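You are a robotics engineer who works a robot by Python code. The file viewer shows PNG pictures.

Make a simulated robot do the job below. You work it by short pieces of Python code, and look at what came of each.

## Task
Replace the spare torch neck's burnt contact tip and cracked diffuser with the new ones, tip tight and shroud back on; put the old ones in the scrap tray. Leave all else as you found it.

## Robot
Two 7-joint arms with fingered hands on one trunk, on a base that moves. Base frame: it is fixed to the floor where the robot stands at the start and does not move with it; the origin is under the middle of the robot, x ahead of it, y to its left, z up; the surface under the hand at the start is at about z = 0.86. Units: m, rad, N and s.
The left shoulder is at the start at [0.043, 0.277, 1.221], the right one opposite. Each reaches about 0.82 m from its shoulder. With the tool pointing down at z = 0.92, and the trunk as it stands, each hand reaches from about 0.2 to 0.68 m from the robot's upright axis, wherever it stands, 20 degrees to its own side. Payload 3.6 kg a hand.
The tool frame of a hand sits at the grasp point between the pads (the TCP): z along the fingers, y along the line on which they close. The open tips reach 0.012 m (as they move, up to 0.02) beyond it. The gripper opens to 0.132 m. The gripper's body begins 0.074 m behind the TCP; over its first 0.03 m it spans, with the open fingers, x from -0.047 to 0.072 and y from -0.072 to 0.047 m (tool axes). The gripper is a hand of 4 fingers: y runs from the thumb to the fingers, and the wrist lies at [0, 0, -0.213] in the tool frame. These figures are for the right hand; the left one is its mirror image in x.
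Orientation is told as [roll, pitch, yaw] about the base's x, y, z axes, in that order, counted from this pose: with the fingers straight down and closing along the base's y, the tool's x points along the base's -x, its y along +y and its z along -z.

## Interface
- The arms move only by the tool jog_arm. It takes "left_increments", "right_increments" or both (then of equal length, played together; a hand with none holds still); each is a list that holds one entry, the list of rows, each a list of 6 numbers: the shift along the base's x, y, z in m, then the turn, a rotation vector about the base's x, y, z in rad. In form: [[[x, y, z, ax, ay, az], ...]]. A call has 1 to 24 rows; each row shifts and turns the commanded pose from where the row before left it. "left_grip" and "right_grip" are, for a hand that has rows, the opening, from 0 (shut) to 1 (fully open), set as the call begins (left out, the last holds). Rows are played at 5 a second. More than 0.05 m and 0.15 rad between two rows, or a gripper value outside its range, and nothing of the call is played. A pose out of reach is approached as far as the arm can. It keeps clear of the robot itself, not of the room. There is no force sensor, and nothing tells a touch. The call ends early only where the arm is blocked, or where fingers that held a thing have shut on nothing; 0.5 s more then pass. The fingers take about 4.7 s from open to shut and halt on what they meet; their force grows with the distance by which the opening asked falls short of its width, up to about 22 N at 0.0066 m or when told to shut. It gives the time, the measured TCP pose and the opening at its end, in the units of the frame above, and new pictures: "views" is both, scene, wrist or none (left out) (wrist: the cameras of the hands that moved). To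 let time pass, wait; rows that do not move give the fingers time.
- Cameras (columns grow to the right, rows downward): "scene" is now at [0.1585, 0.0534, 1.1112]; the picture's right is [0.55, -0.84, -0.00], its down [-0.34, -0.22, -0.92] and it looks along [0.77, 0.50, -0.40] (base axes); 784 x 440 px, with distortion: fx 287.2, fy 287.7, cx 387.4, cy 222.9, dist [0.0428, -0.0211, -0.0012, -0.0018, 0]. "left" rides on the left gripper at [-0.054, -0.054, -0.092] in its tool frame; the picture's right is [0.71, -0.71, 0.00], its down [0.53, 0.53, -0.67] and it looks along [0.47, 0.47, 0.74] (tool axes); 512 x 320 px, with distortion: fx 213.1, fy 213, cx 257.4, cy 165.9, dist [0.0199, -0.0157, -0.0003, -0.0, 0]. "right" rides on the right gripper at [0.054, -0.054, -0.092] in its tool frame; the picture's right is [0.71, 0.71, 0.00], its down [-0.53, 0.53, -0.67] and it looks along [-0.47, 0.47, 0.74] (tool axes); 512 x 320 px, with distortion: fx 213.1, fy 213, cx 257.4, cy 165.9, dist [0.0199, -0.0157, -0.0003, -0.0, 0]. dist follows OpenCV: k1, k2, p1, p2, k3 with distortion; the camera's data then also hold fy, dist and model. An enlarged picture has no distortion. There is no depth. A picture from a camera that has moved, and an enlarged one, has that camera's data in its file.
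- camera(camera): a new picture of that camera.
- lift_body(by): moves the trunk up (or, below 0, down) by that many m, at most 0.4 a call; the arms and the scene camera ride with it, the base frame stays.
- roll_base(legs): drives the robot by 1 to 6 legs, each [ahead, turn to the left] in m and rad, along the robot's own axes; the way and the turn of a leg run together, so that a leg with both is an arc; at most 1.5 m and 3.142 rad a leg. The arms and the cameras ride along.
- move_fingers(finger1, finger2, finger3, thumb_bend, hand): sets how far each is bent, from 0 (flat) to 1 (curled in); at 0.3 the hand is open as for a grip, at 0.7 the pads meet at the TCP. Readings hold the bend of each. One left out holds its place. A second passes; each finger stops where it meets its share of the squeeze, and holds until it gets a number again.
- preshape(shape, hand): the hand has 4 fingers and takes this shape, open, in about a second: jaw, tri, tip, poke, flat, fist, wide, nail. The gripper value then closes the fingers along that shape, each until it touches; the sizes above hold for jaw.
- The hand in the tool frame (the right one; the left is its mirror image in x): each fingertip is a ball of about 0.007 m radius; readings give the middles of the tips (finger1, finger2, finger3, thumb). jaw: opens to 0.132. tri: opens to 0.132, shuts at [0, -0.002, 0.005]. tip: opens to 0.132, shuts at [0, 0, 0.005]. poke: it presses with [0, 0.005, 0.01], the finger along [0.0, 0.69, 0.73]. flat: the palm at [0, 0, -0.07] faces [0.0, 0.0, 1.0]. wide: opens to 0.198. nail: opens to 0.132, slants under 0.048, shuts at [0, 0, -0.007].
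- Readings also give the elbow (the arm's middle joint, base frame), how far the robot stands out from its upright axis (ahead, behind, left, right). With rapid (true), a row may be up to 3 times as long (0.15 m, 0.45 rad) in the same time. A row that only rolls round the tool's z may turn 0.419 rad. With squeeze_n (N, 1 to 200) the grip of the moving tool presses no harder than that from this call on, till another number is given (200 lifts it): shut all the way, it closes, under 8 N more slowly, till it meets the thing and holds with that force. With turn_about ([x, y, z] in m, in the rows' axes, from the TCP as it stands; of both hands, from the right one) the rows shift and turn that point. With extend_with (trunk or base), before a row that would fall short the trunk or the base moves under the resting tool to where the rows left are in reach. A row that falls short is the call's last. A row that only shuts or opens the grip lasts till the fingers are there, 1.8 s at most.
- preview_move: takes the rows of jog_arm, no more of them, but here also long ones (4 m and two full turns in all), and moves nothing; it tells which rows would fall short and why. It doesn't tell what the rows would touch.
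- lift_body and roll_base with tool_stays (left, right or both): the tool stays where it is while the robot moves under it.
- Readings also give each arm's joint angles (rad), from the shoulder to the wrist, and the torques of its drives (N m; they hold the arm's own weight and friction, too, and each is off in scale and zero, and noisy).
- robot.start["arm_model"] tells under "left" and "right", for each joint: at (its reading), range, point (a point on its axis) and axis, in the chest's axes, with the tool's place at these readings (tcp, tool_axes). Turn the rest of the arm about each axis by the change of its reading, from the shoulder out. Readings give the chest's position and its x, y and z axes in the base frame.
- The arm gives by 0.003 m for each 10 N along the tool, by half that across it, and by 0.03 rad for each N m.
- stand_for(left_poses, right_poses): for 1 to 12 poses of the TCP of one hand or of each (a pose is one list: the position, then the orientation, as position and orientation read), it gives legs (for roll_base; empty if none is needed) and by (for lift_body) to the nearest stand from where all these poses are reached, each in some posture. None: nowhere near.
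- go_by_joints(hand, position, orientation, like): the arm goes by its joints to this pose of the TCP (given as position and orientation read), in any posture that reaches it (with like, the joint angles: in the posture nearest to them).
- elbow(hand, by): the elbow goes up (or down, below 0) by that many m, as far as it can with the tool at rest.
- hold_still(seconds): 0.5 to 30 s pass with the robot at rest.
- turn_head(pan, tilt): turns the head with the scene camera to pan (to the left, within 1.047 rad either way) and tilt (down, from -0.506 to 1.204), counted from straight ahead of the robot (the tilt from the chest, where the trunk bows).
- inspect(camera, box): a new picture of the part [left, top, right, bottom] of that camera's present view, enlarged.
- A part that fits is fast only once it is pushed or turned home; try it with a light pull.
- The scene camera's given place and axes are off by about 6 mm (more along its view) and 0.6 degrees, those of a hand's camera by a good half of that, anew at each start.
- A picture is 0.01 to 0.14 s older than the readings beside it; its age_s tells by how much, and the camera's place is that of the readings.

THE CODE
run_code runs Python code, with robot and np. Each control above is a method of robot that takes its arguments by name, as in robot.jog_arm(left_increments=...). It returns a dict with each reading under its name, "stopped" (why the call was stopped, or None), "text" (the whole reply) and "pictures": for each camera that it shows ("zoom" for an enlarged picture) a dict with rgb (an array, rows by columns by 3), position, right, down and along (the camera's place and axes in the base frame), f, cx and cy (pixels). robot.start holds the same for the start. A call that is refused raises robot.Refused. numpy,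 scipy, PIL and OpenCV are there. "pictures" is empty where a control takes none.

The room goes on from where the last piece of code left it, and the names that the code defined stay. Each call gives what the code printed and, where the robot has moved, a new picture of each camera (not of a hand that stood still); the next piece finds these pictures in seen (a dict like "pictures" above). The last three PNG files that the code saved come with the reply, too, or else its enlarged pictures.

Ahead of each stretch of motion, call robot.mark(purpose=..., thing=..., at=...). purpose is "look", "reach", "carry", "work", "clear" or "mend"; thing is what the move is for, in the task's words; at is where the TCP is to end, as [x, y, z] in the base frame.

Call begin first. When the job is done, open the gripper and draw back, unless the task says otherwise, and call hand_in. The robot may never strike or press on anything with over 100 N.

Request:
begin()

```text
The code runs in /workdir/runs/start0.
t: 0.0
left_position: [0.3977, 0.2206, 1.1669]
left_orientation: [0.002, 0.001, -0.001]
left_grip_width: 0.132
left_shape: jaw
left_bend: [0.3, 0.3, 0.3, 0.3]
left_fingertips: [[-0.0727, -0.0003, 0.0042], [0.0006, 0.0727, 0.0046], [0.0724, -0.0007, 0.0046], [-0.0004, -0.0729, 0.0055]]
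left_joint angles: [1.471, 1.042, -0.829, 1.915, -1.292, 1.939, -0.312]
left_joint torques: [12.05, 3.14, 4.99, -1.57, 0.07, 0.03, 0.07]
left_elbow: [0.2922, 0.466, 1.2724]
right_position: [0.4032, -0.1143, 1.1729]
right_orientation: [-0.001, 0.001, 0.0]
right_grip_width: 0.132
right_shape: jaw
right_bend: [0.3, 0.3, 0.3, 0.3]
right_fingertips: [[0.0716, 0.0, 0.005], [0.0004, 0.0713, 0.0048], [-0.0717, 0.0002, 0.0054], [0.0, -0.0735, 0.005]]
right_joint angles: [1.616, 0.742, -0.918, 1.763, 1.81, -1.92, -0.147]
right_joint torques: [14.49, 4.29, 5.39, -0.76, 0.16, 0.06, 0.02]
right_elbow: [0.3361, -0.3753, 1.2828]
trunk travel left (down, up): [-0.48, 0.195]
robot x, y, heading: [-0.0001, 0.0028, 0.003]
stands out: [0.484, 0.25, 0.535, 0.441]
chest position: [0.0037, -0.0003, 1.2032]
chest axes: [[0.9999, -0.0001, -0.0146], [0.0001, 1.0, 0.0], [0.0146, 0.0, 0.9999]]
head pan, tilt: [0.578, 0.414]
at 0 s; pictures: scene, right, left
```

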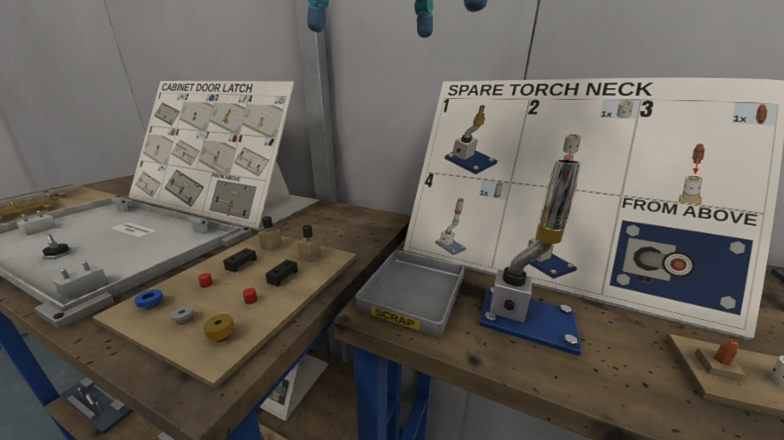

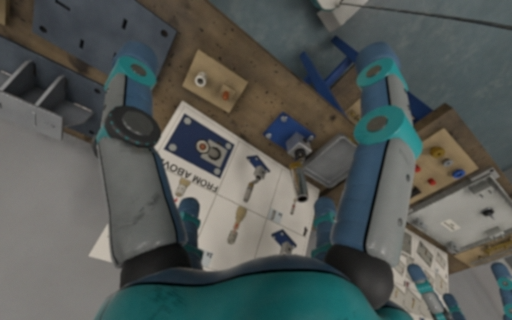

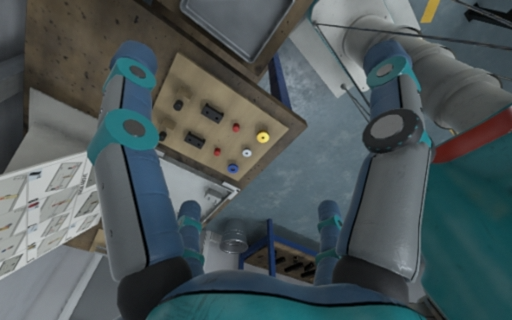

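```python
from PIL import Image
import json
print({k:(v if k not in('pictures','text') else '...') for k,v in robot.start.items()})
def sv(p,name):
    Image.fromarray(np.asarray(p['rgb']).astype(np.uint8)).save(name)
def meta(p): return {k:v for k,v in p.items() if k!='rgb'}
for k,p in robot.start['pictures'].items(): print(k, meta(p))
r=robot.inspect(camera='scene',box=[420,70,784,340]); sv(r['pictures']['zoom'],'a.png'); print(meta(r['pictures']['zoom']), r['pictures']['zoom']['rgb'].shape)
r=robot.inspect(camera='scene',box=[470,140,630,360]); sv(r['pictures']['zoom'],'b.png')
r=robot.inspect(camera='scene',box=[660,310,784,420]); sv(r['pictures']['zoom'],'c.png')
```

```text
{'stopped': None, 'text': '...', 't': 0.0, 'left_position': [0.3977, 0.2206, 1.1669], 'left_orientation': [0.002, 0.001, -0.001], 'left_grip_width': 0.132, 'left_shape': 'jaw', 'left_bend': [0.3, 0.3, 0.3, 0.3], 'left_fingertips': [[-0.0727, -0.0003, 0.0042], [0.0006, 0.0727, 0.0046], [0.0724, -0.0007, 0.0046], [-0.0004, -0.0729, 0.0055]], 'left_joint angles': [1.471, 1.042, -0.829, 1.915, -1.292, 1.939, -0.312], 'left_joint torques': [12.05, 3.14, 4.99, -1.57, 0.07, 0.03, 0.07], 'left_elbow': [0.2922, 0.466, 1.2724], 'right_position': [0.4032, -0.1143, 1.1729], 'right_orientation': [-0.001, 0.001, 0.0], 'right_grip_width': 0.132, 'right_shape': 'jaw', 'right_bend': [0.3, 0.3, 0.3, 0.3], 'right_fingertips': [[0.0716, 0.0, 0.005], [0.0004, 0.0713, 0.0048], [-0.0717, 0.0002, 0.0054], [0.0, -0.0735, 0.005]], 'right_joint angles': [1.616, 0.742, -0.918, 1.763, 1.81, -1.92, -0.147], 'right_joint torques': [14.49, 4.29, 5.39, -0.76, 0.16, 0.06, 0.02], 'right_elbow': [0.3361, -0.3753, 1.2828], 'trunk travel left (down, up)': [-0.48, 0.195], 'robot x, y, heading': [-0.0001, 0.0028, 0.003], 'stands out':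 [0.484, 0.25, 0.535, 0.441], 'chest position': [0.0037, -0.0003, 1.2032], 'chest axes': [[0.9999, -0.0001, -0.0146], [0.0001, 1.0, 0.0], [0.0146, 0.0, 0.9999]], 'head pan, tilt': [0.578, 0.414], 'pictures': '...', 'arm_model': {'left': {'at': [1.47149, 1.04214, -0.82955, 1.91515, -1.29189, 1.93993, -0.31276], 'range': [[-1.15192, 2.96706], [-0.40143, 2.56563], [-2.56563, 2.56563], [0.03491, 2.51327], [-2.86234, 2.86234], [-2.00713, 2.00713], [-3.00197, 3.00197]], 'point': [[0.0188, 0.2146, 0.0015], [0.0388, 0.2772, 0.0188], [0.1075, 0.3397, 0.031], [0.284, 0.4649, 0.0722], [0.3357, 0.3945, 0.1137], [0.3909, 0.2208, 0.1852], [0.3917, 0.2208, 0.1302]], 'axis': [[0.0003, -0.9553, -0.2955], [0.0983, -0.2941, 0.9507], [-0.7333, -0.6673, -0.1306], [0.3818, -0.2452, -0.8911], [-0.282, 0.8873, -0.3649], [0.9513, 0.3081, 0.0139], [-0.0146, 0.0001, 0.9999]], 'slides': [False, False, False, False, False, False, False], 'tcp': [0.394, 0.2208, -0.0277], 'tool_axes': [[-0.9999, -0.0003, -0.0146], [-0.0003, 1.0, -0.0001], [0.0146, -0.0001, -0.9999]]}, 'right': {'at': [1.61617, 0.74159, -0.91735, 1.76313, 1.81008, -1.92004, -0.14731], 'range': [[-1.15192, 2.96706], [-0.40143, 2.56563], [-2.56563, 2.56563], [0.03491, 2.51327], [-2.86234, 2.86234], [-2.00713, 2.00713], [-3.00197, 3.00197]], 'point': [[0.0188, -0.2146, 0.0015], [0.0389, -0.2764, 0.0216], [0.1234, -0.3135, 0.0372], [0.3297, -0.3747, 0.0847], [0.3695, -0.2955, 0.1233], [0.3955, -0.1135, 0.1907], [0.3963, -0.1135, 0.1357]], 'axis': [[-0.0003, -0.9553, 0.2955], [0.0463, -0.2952, -0.9543], [0.903, -0.3962, 0.1663], [-0.2965, -0.2942, 0.9086], [0.1327, 0.9295, 0.3442], [0.9891, -0.1465, 0.0145], [0.0146, 0.0, -0.9999]], 'slides': [False, False, False, False, False, False, False], 'tcp': [0.3986, -0.1135, -0.0222], 'tool_axes':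 [[-0.9999, -0.0002, -0.0146], [-0.0002, 1.0, 0.0], [0.0146, 0.0, -0.9999]]}}}
scene {'position': array([0.1585, 0.0534, 1.1112]), 'right': array([ 5.460e-01, -8.378e-01, -5.000e-04]), 'down': array([-0.3382, -0.2199, -0.915 ]), 'along': array([ 0.7665,  0.4998, -0.4034]), 'f': 287.2, 'cx': 387.4, 'cy': 222.9, 'fy': 287.7, 'dist': array([ 0.0428, -0.0211, -0.0012, -0.0018,  0.    ]), 'model': 'radial', 'age_s': 0.042}
right {'position': array([ 0.3503, -0.1685,  1.267 ]), 'right': array([-0.7077,  0.7065,  0.0009]), 'down': array([0.526 , 0.526 , 0.6684]), 'along': array([ 0.4717,  0.4734, -0.7439]), 'f': 213.1, 'cx': 257.4, 'cy': 165.9, 'fy': 213.0, 'dist': array([ 0.0199, -0.0157, -0.0003, -0.    ,  0.    ]), 'model': 'radial', 'age_s': 0.049}
left {'position': array([0.453 , 0.1662, 1.2589]), 'right': array([-0.7058, -0.7084,  0.0013]), 'down': array([-0.5263,  0.5255,  0.6685]), 'along': array([-0.4742,  0.4712, -0.7438]), 'f': 213.1, 'cx': 257.4, 'cy': 165.9, 'fy': 213.0, 'dist': array([ 0.0199, -0.0157, -0.0003, -0.    ,  0.    ]), 'model': 'radial', 'age_s': 0.023}
{'position': array([0.1585, 0.0534, 1.1112]), 'right': array([ 5.460e-01, -8.378e-01, -5.000e-04]), 'down': array([-0.3382, -0.2199, -0.915 ]), 'along': array([ 0.7665,  0.4998, -0.4034]), 'f': 466.2, 'cx': 100.6, 'cy': 250.2, 'age_s': 0.042} (443, 784, 3)
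at 0 s; pictures: a.png, b.png, c.png
```

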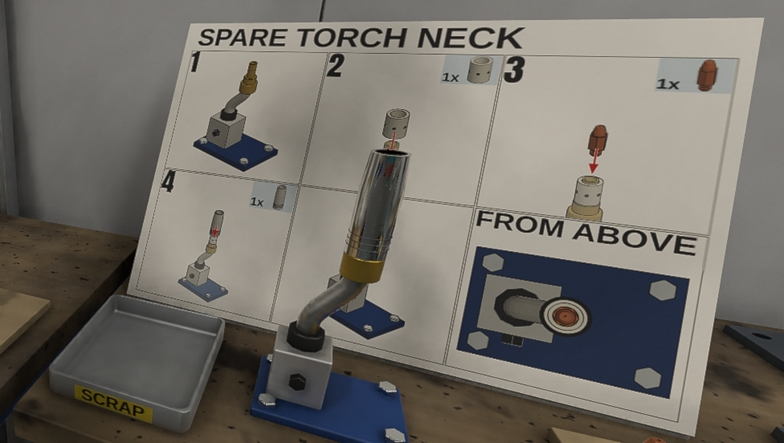

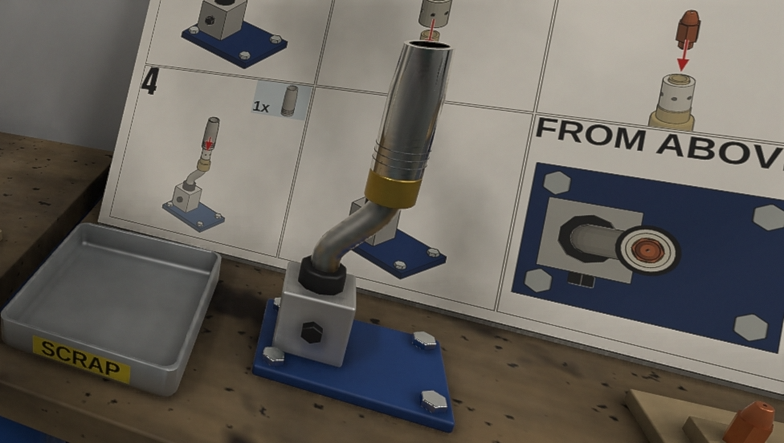

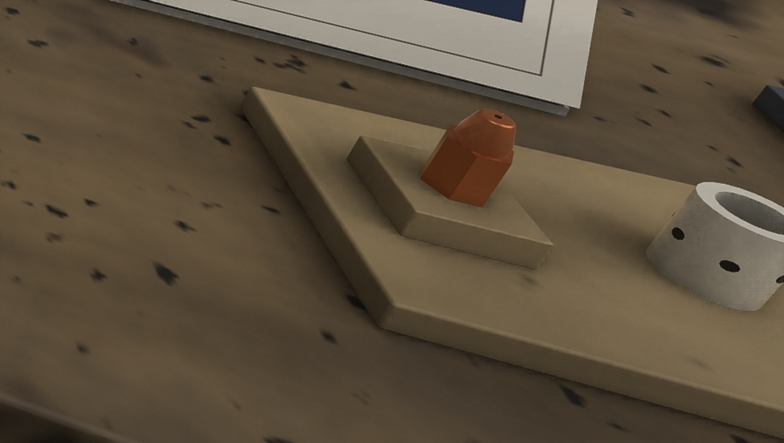

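```python
r=robot.inspect(camera='scene',box=[435,95,565,180]); sv(r['pictures']['zoom'],'a.png')
r=robot.inspect(camera='scene',box=[640,95,780,215]); sv(r['pictures']['zoom'],'b.png')
r=robot.inspect(camera='scene',box=[410,170,530,265]); sv(r['pictures']['zoom'],'c.png')
```

```text
at 0 s; pictures: a.png, b.png, c.png
```

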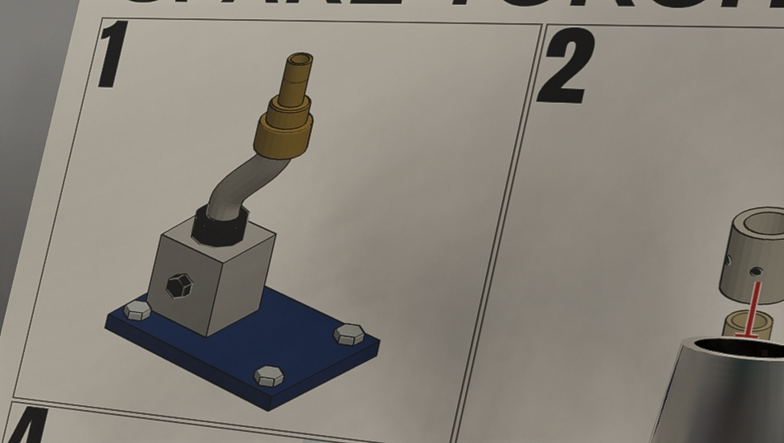

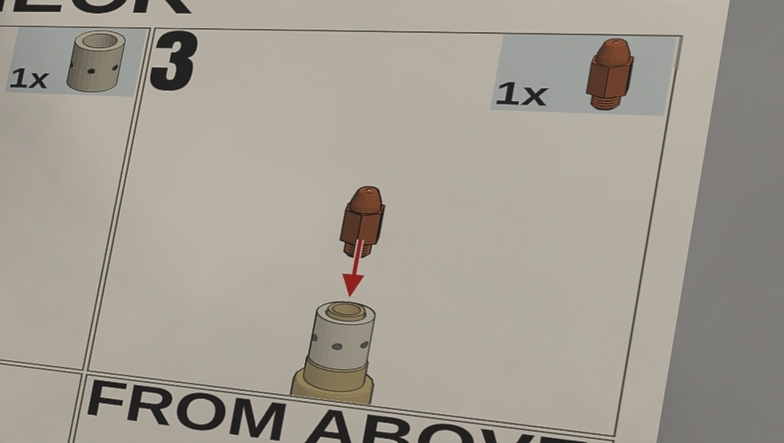

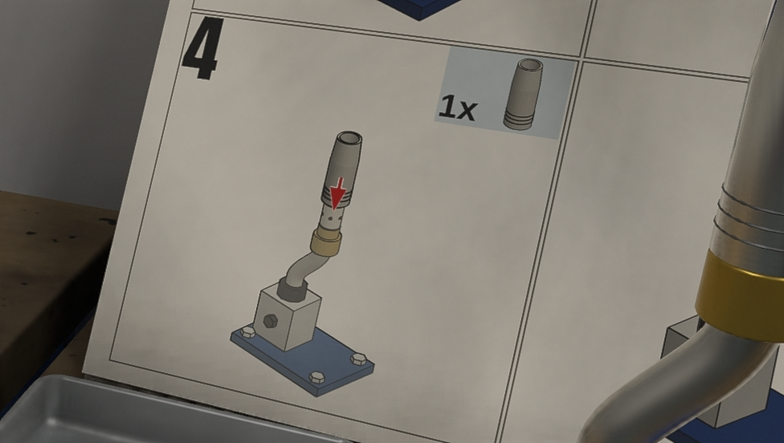

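```python
Z={}
def zoom(cam,box,name):
    r=robot.inspect(camera=cam,box=[int(b) for b in box]); p=r['pictures']['zoom']; sv(p,name+'.png'); Z[name]=p; return p
zoom('right',[250,100,360,215],'r_neck')
zoom('right',[175,40,255,120],'r_parts')
zoom('scene',[505,145,605,265],'s_neck')
for k in Z: print(k,meta(Z[k]),Z[k]['rgb'].shape)
```

```text
r_neck {'position': array([ 0.3503, -0.1685,  1.267 ]), 'right': array([-0.7077,  0.7065,  0.0009]), 'down': array([0.526 , 0.526 , 0.6684]), 'along': array([ 0.4717,  0.4734, -0.7439]), 'f': 593.8, 'cx': 123.8, 'cy': 183.3, 'age_s': 0.049} (320, 512, 3)
r_parts {'position': array([ 0.3503, -0.1685,  1.267 ]), 'right': array([-0.7077,  0.7065,  0.0009]), 'down': array([0.526 , 0.526 , 0.6684]), 'along': array([ 0.4717,  0.4734, -0.7439]), 'f': 858.2, 'cx': 426.1, 'cy': 504.3, 'age_s': 0.049} (320, 512, 3)
s_neck {'position': array([0.1585, 0.0534, 1.1112]), 'right': array([ 5.460e-01, -8.378e-01, -5.000e-04]), 'down': array([-0.3382, -0.2199, -0.915 ]), 'along': array([ 0.7665,  0.4998, -0.4034]), 'f': 1071.5, 'cx': -226.5, 'cy': 287.2, 'age_s': 0.042} (443, 784, 3)
at 0 s; pictures: r_neck.png, r_parts.png, s_neck.png
```

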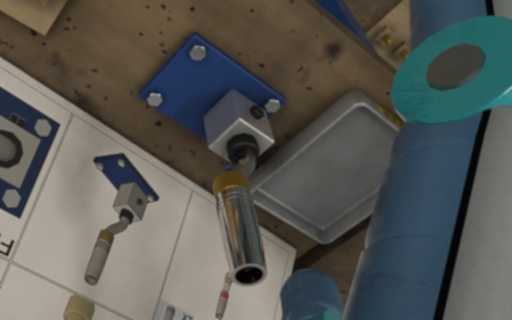

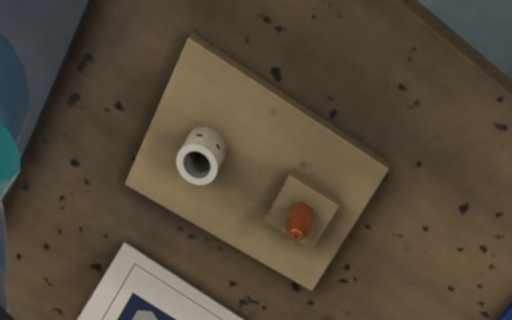

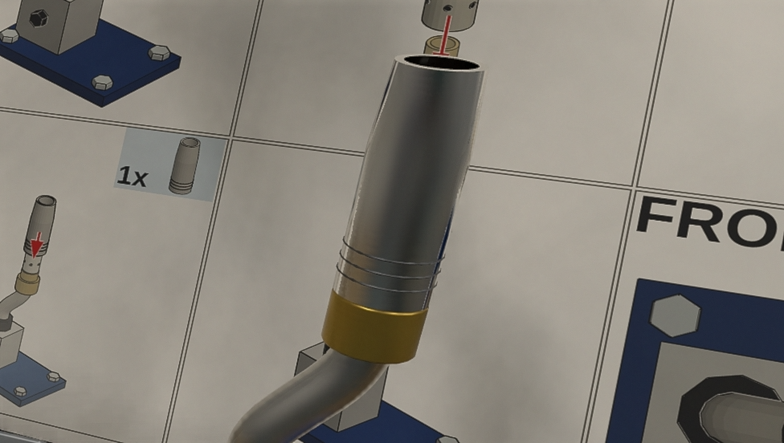

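```python
import cv2
from scipy.spatial.transform import Rotation as Rot
np.set_printoptions(precision=4,suppress=True,linewidth=150)
def ray(p,u,v):
    if 'dist' in p and p['dist'] is not None:
        K=np.array([[p['f'],0,p['cx']],[0,p.get('fy',p['f']),p['cy']],[0,0,1]])
        x,y=cv2.undistortPoints(np.array([[[u,v]]],float),K,np.array(p['dist'],float))[0,0]
    else:
        x,y=(u-p['cx'])/p['f'],(v-p['cy'])/p['f']
    d=np.array(p['along'])+x*np.array(p['right'])+y*np.array(p['down'])
    return np.array(p['position'],float),d/np.linalg.norm(d)
def proj(p,X):
    d=np.array(X)-p['position']; c=np.array([d@p['right'],d@p['down'],d@p['along']])
    if 'dist' in p and p['dist'] is not None:
        K=np.array([[p['f'],0,p['cx']],[0,p.get('fy',p['f']),p['cy']],[0,0,1]])
        return cv2.projectPoints(c.reshape(1,1,3),np.zeros(3),np.zeros(3),K,np.array(p['dist'],float))[0].ravel()
    return np.array([p['cx']+p['f']*c[0]/c[2],p['cy']+p['f']*c[1]/c[2]])
def tri(*rays):
    A=np.zeros((3,3));b=np.zeros(3)
    for o,d in rays:
        M=np.eye(3)-np.outer(d,d);A+=M;b+=M@o
    X=np.linalg.solve(A,b)
    return X,[float(np.linalg.norm(np.cross(X-o,d))) for o,d in rays]
def onz(r,z):
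    o,d=r; return o+d*(z-o[2])/d[2]
zoom('scene',[660,310,784,420],'s_parts'); zoom('scene',[470,140,630,360],'s_base')
print('shroud top',tri(ray(Z['s_neck'],441,62),ray(Z['r_neck'],250,274)))
print('tip top',tri(ray(Z['s_parts'],497,116),ray(Z['r_parts'],296,236)))
print('bolt near right',tri(ray(Z['s_base'],434,399),ray(Z['r_neck'],198,53)))
print('bolt far right',tri(ray(Z['s_base'],425,339),ray(Z['r_neck'],154,100)))
print('bolt near left',tri(ray(Z['s_base'],273,354),ray(Z['r_neck'],272,105)))
print('plate near right',tri(ray(Z['s_base'],453,421),ray(Z['r_neck'],195,33)))
print('board corner',tri(ray(Z['s_parts'],393,303),ray(Z['r_parts'],388,169)))
print('board corner2',tri(ray(Z['s_parts'],253,88),ray(Z['r_parts'],312,290)))
print('diffuser top',tri(ray(Z['s_parts'],752,209),ray(Z['r_parts'],197,164)))
```

```text
shroud top (array([0.4819, 0.0613, 1.0548]), [0.002055819371023678, 0.002055819371023762])
tip top (array([ 0.501 , -0.0981,  0.9087]), [0.006884063463494016, 0.0068840634634939075])
bolt near right (array([0.4641, 0.0216, 0.8764]), [0.005831040295938825, 0.005831040295938734])
bolt far right (array([0.5152, 0.0289, 0.8766]), [0.0055911847849474915, 0.005591184784947489])
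bolt near left (array([0.455 , 0.1019, 0.8727]), [0.004158297677784183, 0.004158297677784202])
plate near right (array([0.4572, 0.0111, 0.8716]), [0.00474041519133841, 0.004740415191338531])
board corner (array([ 0.4615, -0.0817,  0.8743]), [0.007158397612523747, 0.0071583976125238055])
board corner2 (array([ 0.5323, -0.0673,  0.875 ]), [0.006602866754080092, 0.006602866754080069])
diffuser top (array([ 0.5102, -0.1457,  0.8982]), [0.006877473700025944, 0.00687747370002599])
at 0 s; pictures: s_parts.png, s_base.png
```

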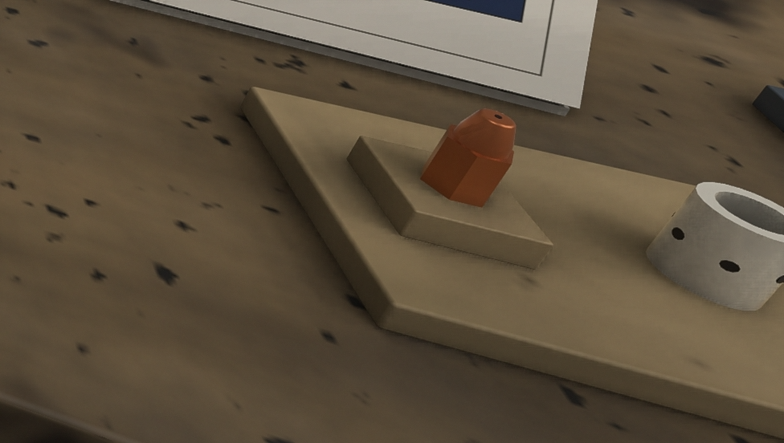

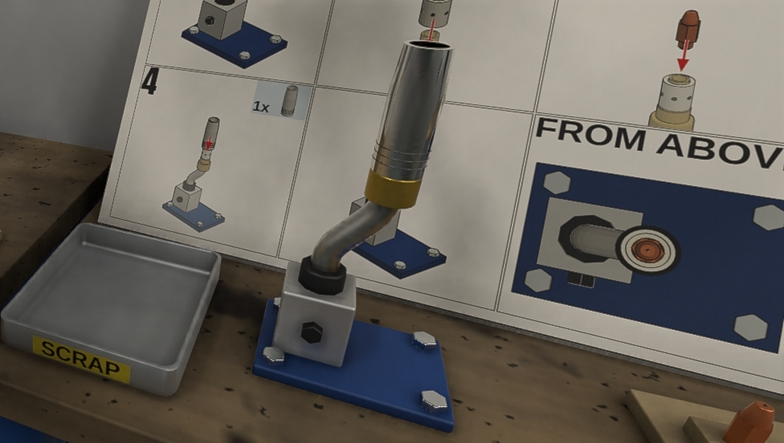

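```python
import pickle
VIEWS={}
def mosaic(cam,scale=3,region=None):
    """undistorted pinhole mosaic from enlarged pictures"""
    p0=robot.camera(camera=cam)['pictures'][cam]
    H,W=p0['rgb'].shape[:2]
    l,t,r_,b=region if region else (0,0,W,H)
    f=p0['f']*scale; cx=(p0['cx']-l)*scale; cy=(p0['cy']-t)*scale
    ow,oh=int((r_-l)*scale),int((b-t)*scale)
    acc=np.zeros((oh,ow,3));wt=np.zeros((oh,ow))
    bw,bh=W/scale,H/scale
    nx=max(1,int(np.ceil((r_-l-bw)/(bw*0.85)))+1); ny=max(1,int(np.ceil((b-t-bh)/(bh*0.85)))+1)
    for x0 in np.linspace(l,max(l,r_-bw),nx):
        for y0 in np.linspace(t,max(t,b-bh),ny):
            z=robot.inspect(camera=cam,box=[int(x0),int(y0),min(W,int(x0+bw)),min(H,int(y0+bh))])['pictures']['zoom']
            s=f/z['f']
            M=np.array([[s,0,cx-s*z['cx']],[0,s,cy-s*z['cy']]])
            im=cv2.warpAffine(z['rgb'].astype(np.float32),M,(ow,oh),flags=cv2.INTER_LINEAR)
            w=cv2.warpAffine(np.ones(z['rgb'].shape[:2],np.float32),M,(ow,oh),flags=cv2.INTER_LINEAR)
            acc+=im;wt+=w
    rgb=(acc/np.maximum(wt,1e-6)[...,None]).clip(0,255).astype(np.uint8)
    return dict(rgb=rgb,position=p0['position'],right=p0['right'],down=p0['down'],along=p0['along'],f=f,cx=cx,cy=cy,cam=cam)
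import time
t0=time.time()
VIEWS['s0']=mosaic('scene',3); VIEWS['r0']=mosaic('right',3); VIEWS['l0']=mosaic('left',3)
print(time.time()-t0)
for k in VIEWS: sv(VIEWS[k],k+'.png')
r=robot.camera(camera='scene'); print(r['text']); print(r.keys())
```

```text
24.76819634437561
taken
dict_keys(['stopped', 'text', 'taken', 'pictures'])
at 0 s; pictures: r0.png, l0.png
```

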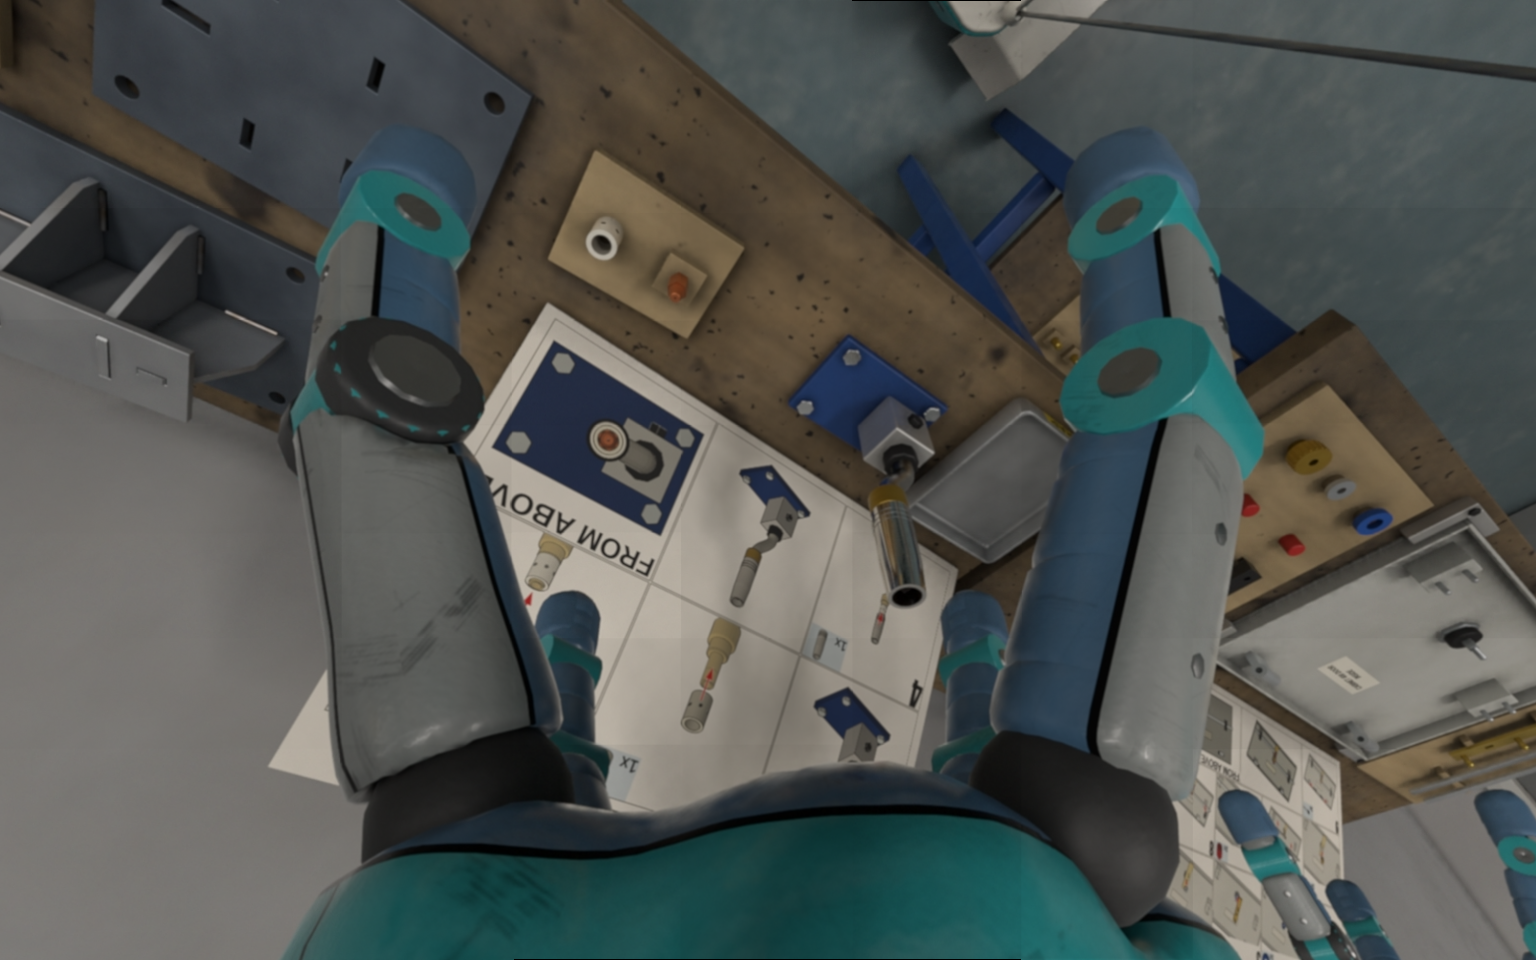

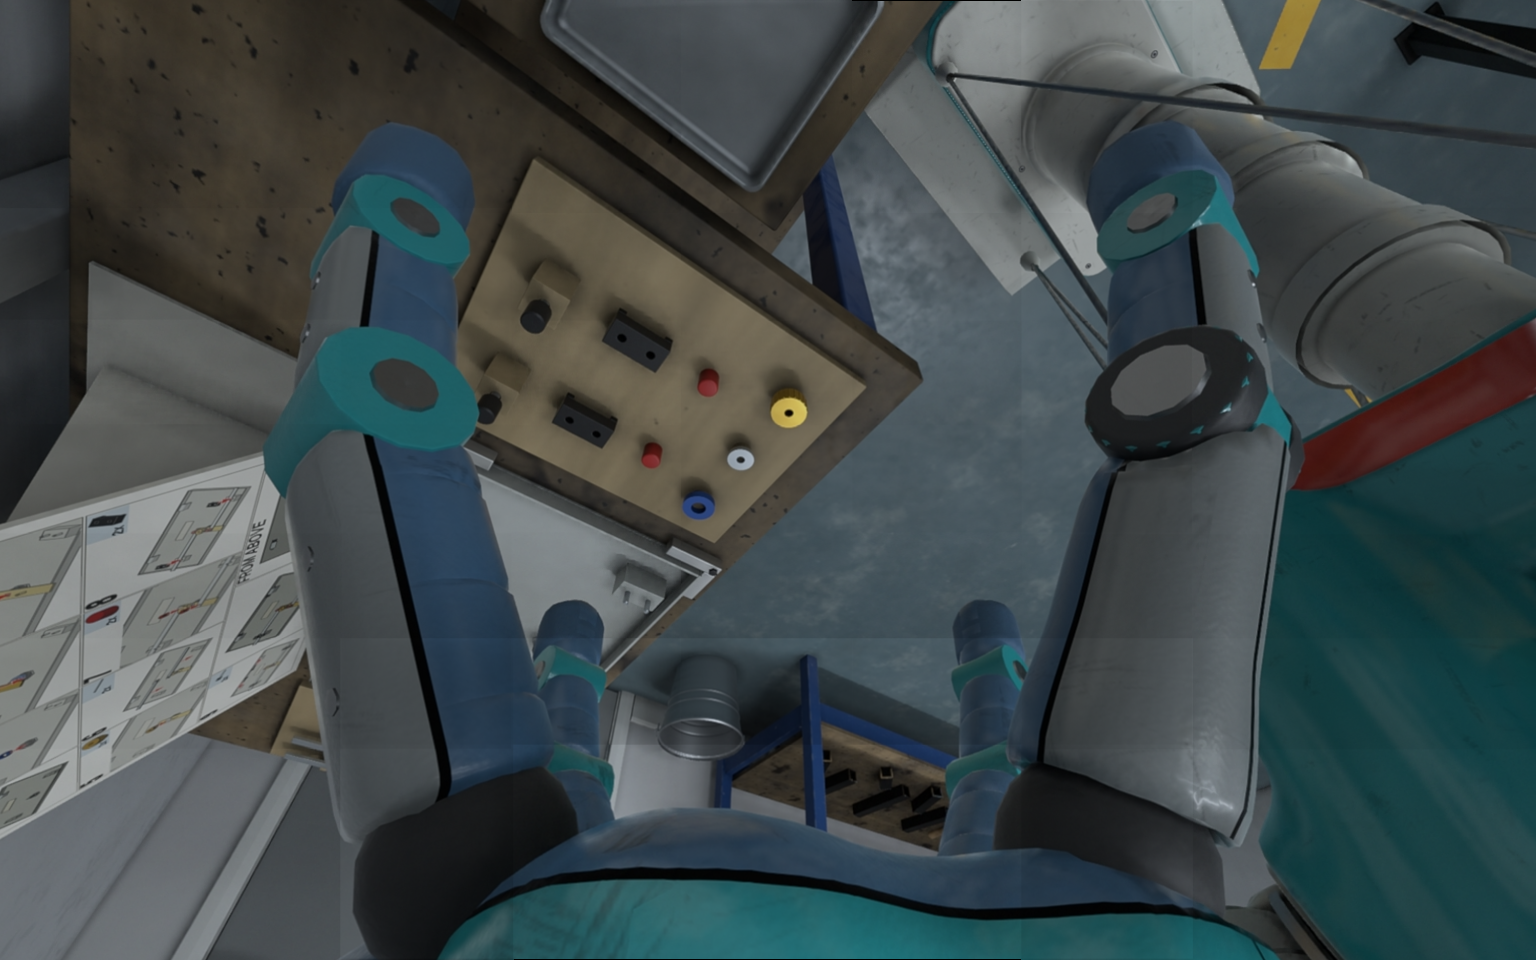

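View /workdir/runs/start0/s0.png

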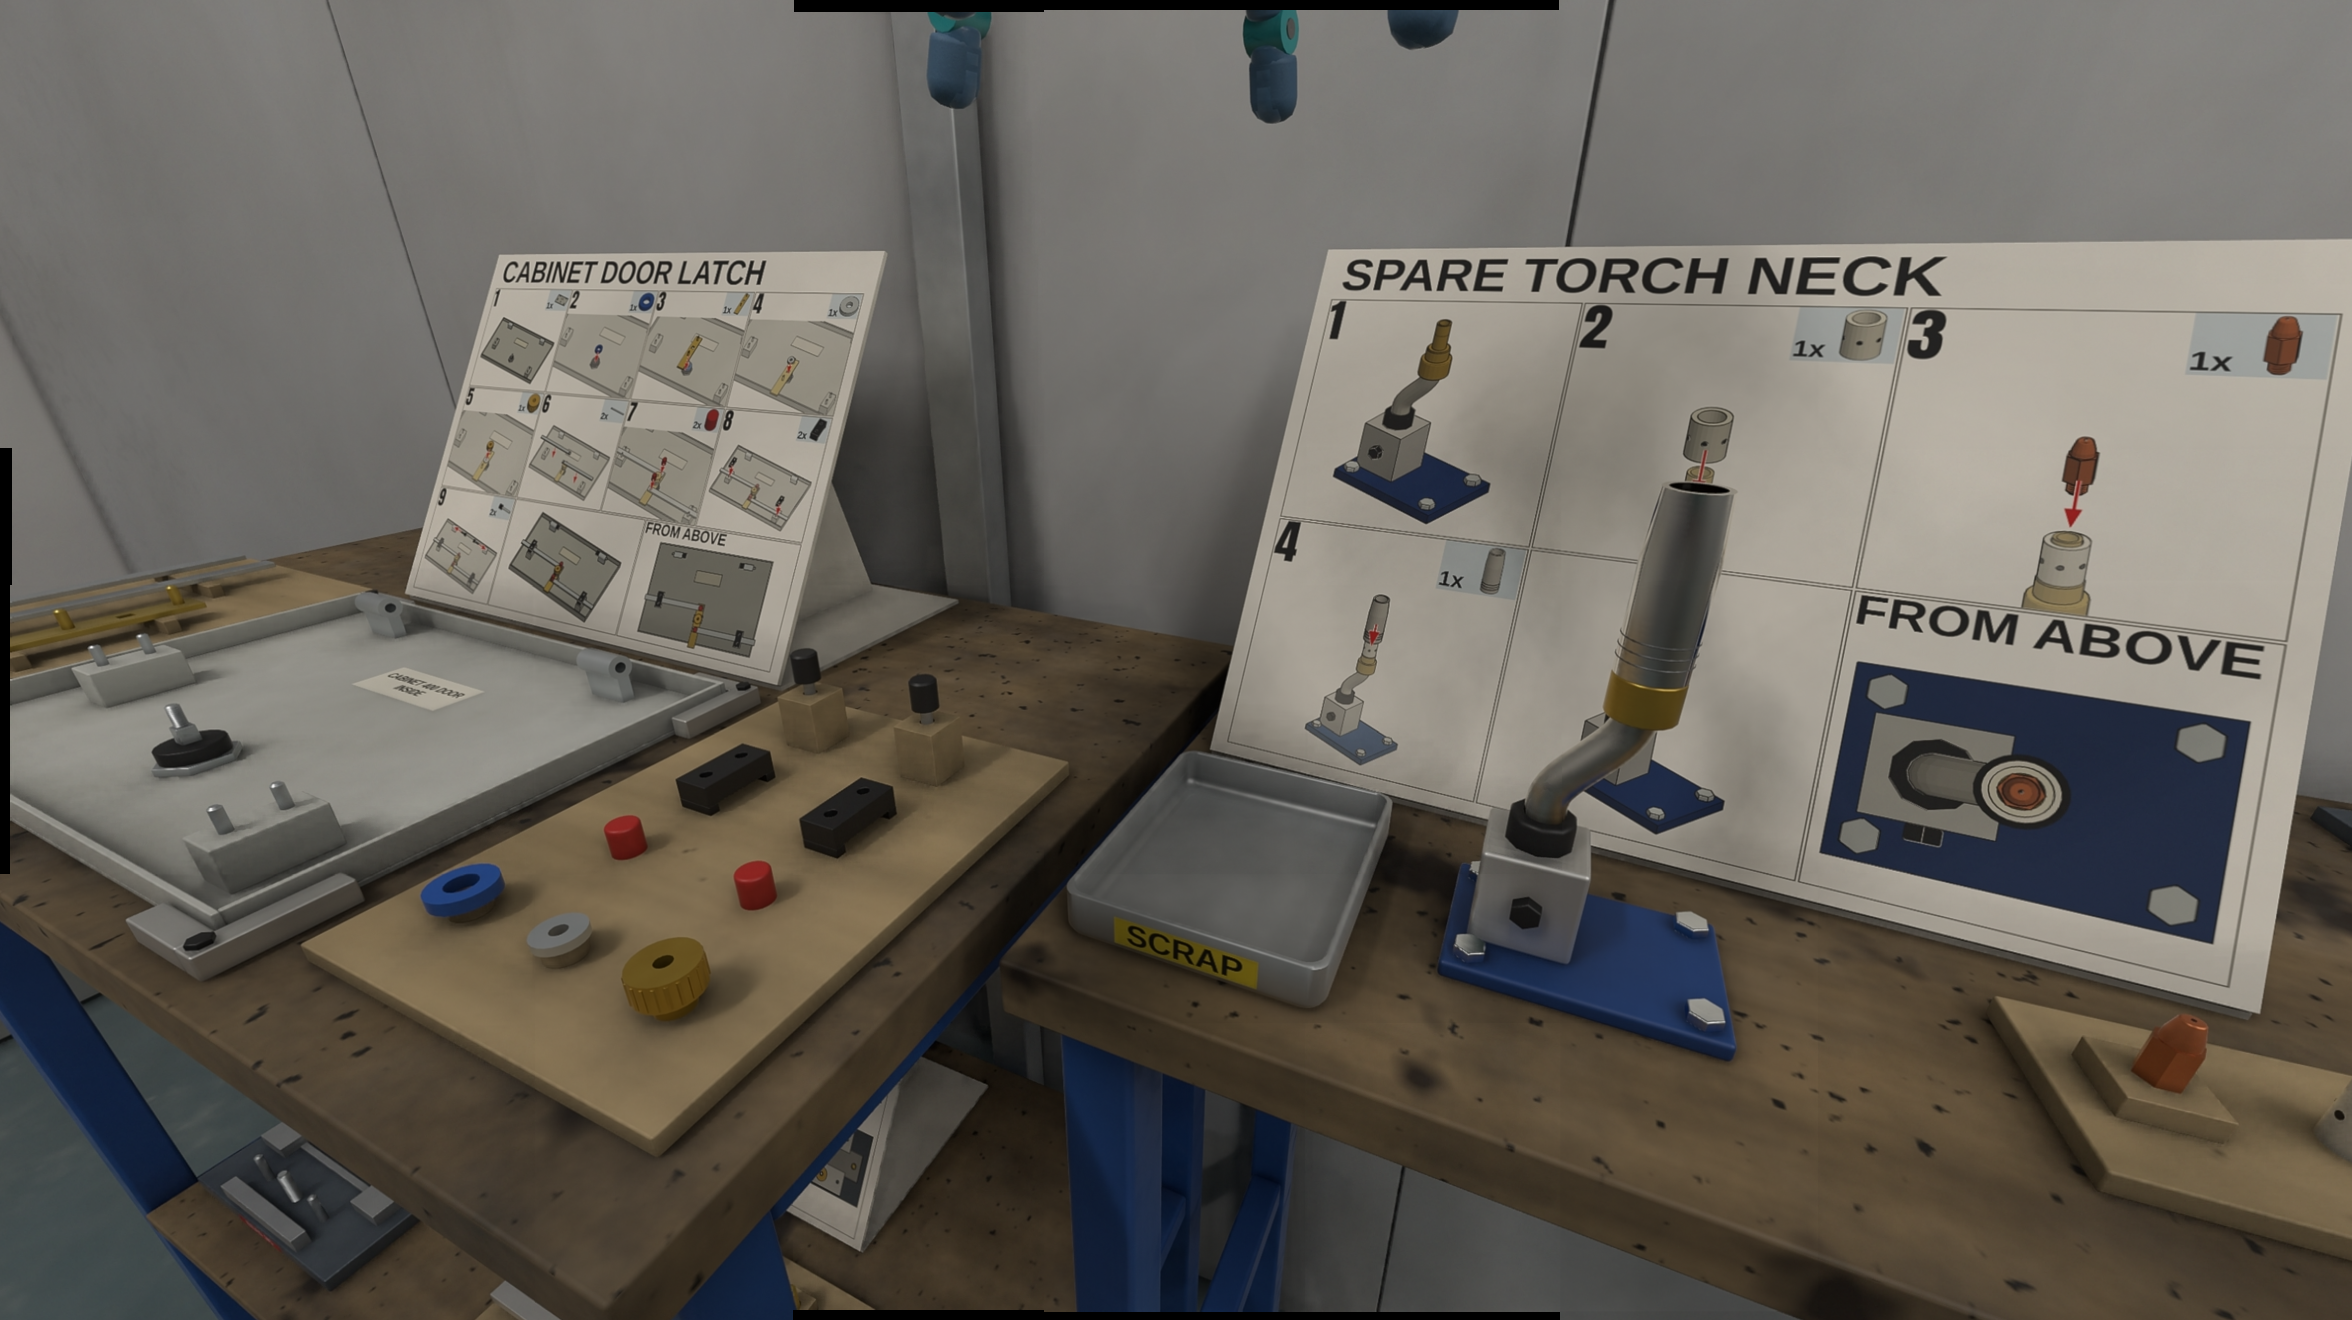

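```python
robot.mark(purpose='look',thing='spare torch neck and new parts',at=[0.4032,-0.1143,1.1729])
r=robot.turn_head(pan=0.08,tilt=0.28); print(r['text'])
R1=r
VIEWS['s1']=mosaic('scene',3); sv(VIEWS['s1'],'s1.png'); print(meta(VIEWS['s1']))
```

```text
t: 1.3
left_position: [0.3977, 0.2204, 1.1671]
left_orientation: [0.002, 0.001, -0.001]
left_grip_width: 0.132
left_shape: jaw
left_bend: [0.3, 0.3, 0.3, 0.3]
left_fingertips: [[-0.0727, -0.0003, 0.0042], [0.0006, 0.0727, 0.0046], [0.0724, -0.0007, 0.0046], [-0.0004, -0.0729, 0.0055]]
left_joint angles: [1.471, 1.042, -0.829, 1.915, -1.292, 1.941, -0.312]
left_joint torques: [12.06, 3.16, 4.85, -1.59, 0.06, 0.0, 0.1]
left_elbow: [0.2922, 0.466, 1.2724]
right_position: [0.4032, -0.1144, 1.1732]
right_orientation: [-0.001, 0.001, 0.0]
right_grip_width: 0.132
right_shape: jaw
right_bend: [0.3, 0.3, 0.3, 0.3]
right_fingertips: [[0.0716, 0.0, 0.005], [0.0004, 0.0713, 0.0048], [-0.0717, 0.0002, 0.0054], [0.0, -0.0735, 0.005]]
right_joint angles: [1.616, 0.742, -0.916, 1.763, 1.812, -1.922, -0.148]
right_joint torques: [14.33, 4.68, 5.53, -0.91, 0.11, 0.09, 0.07]
right_elbow: [0.3361, -0.3753, 1.2828]
trunk travel left (down, up): [-0.48, 0.195]
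robot x, y, heading: [-0.0001, 0.0028, 0.003]
stands out: [0.483, 0.25, 0.535, 0.441]
chest position: [0.0037, -0.0003, 1.2032]
chest axes: [[0.9999, -0.0001, -0.0146], [0.0001, 1.0, 0.0], [0.0146, 0.0, 0.9999]]
head pan, tilt: [0.08, 0.279]
{'position': array([0.1753, 0.008 , 1.1244]), 'right': array([ 0.0807, -0.9967, -0.0001]), 'down': array([-0.2762, -0.0223, -0.9608]), 'along': array([ 0.9577,  0.0776, -0.2771]), 'f': 861.5999999999999, 'cx': 1162.1999999999998, 'cy': 668.7, 'cam': 'scene'}
at 1 s; pictures: scene
```

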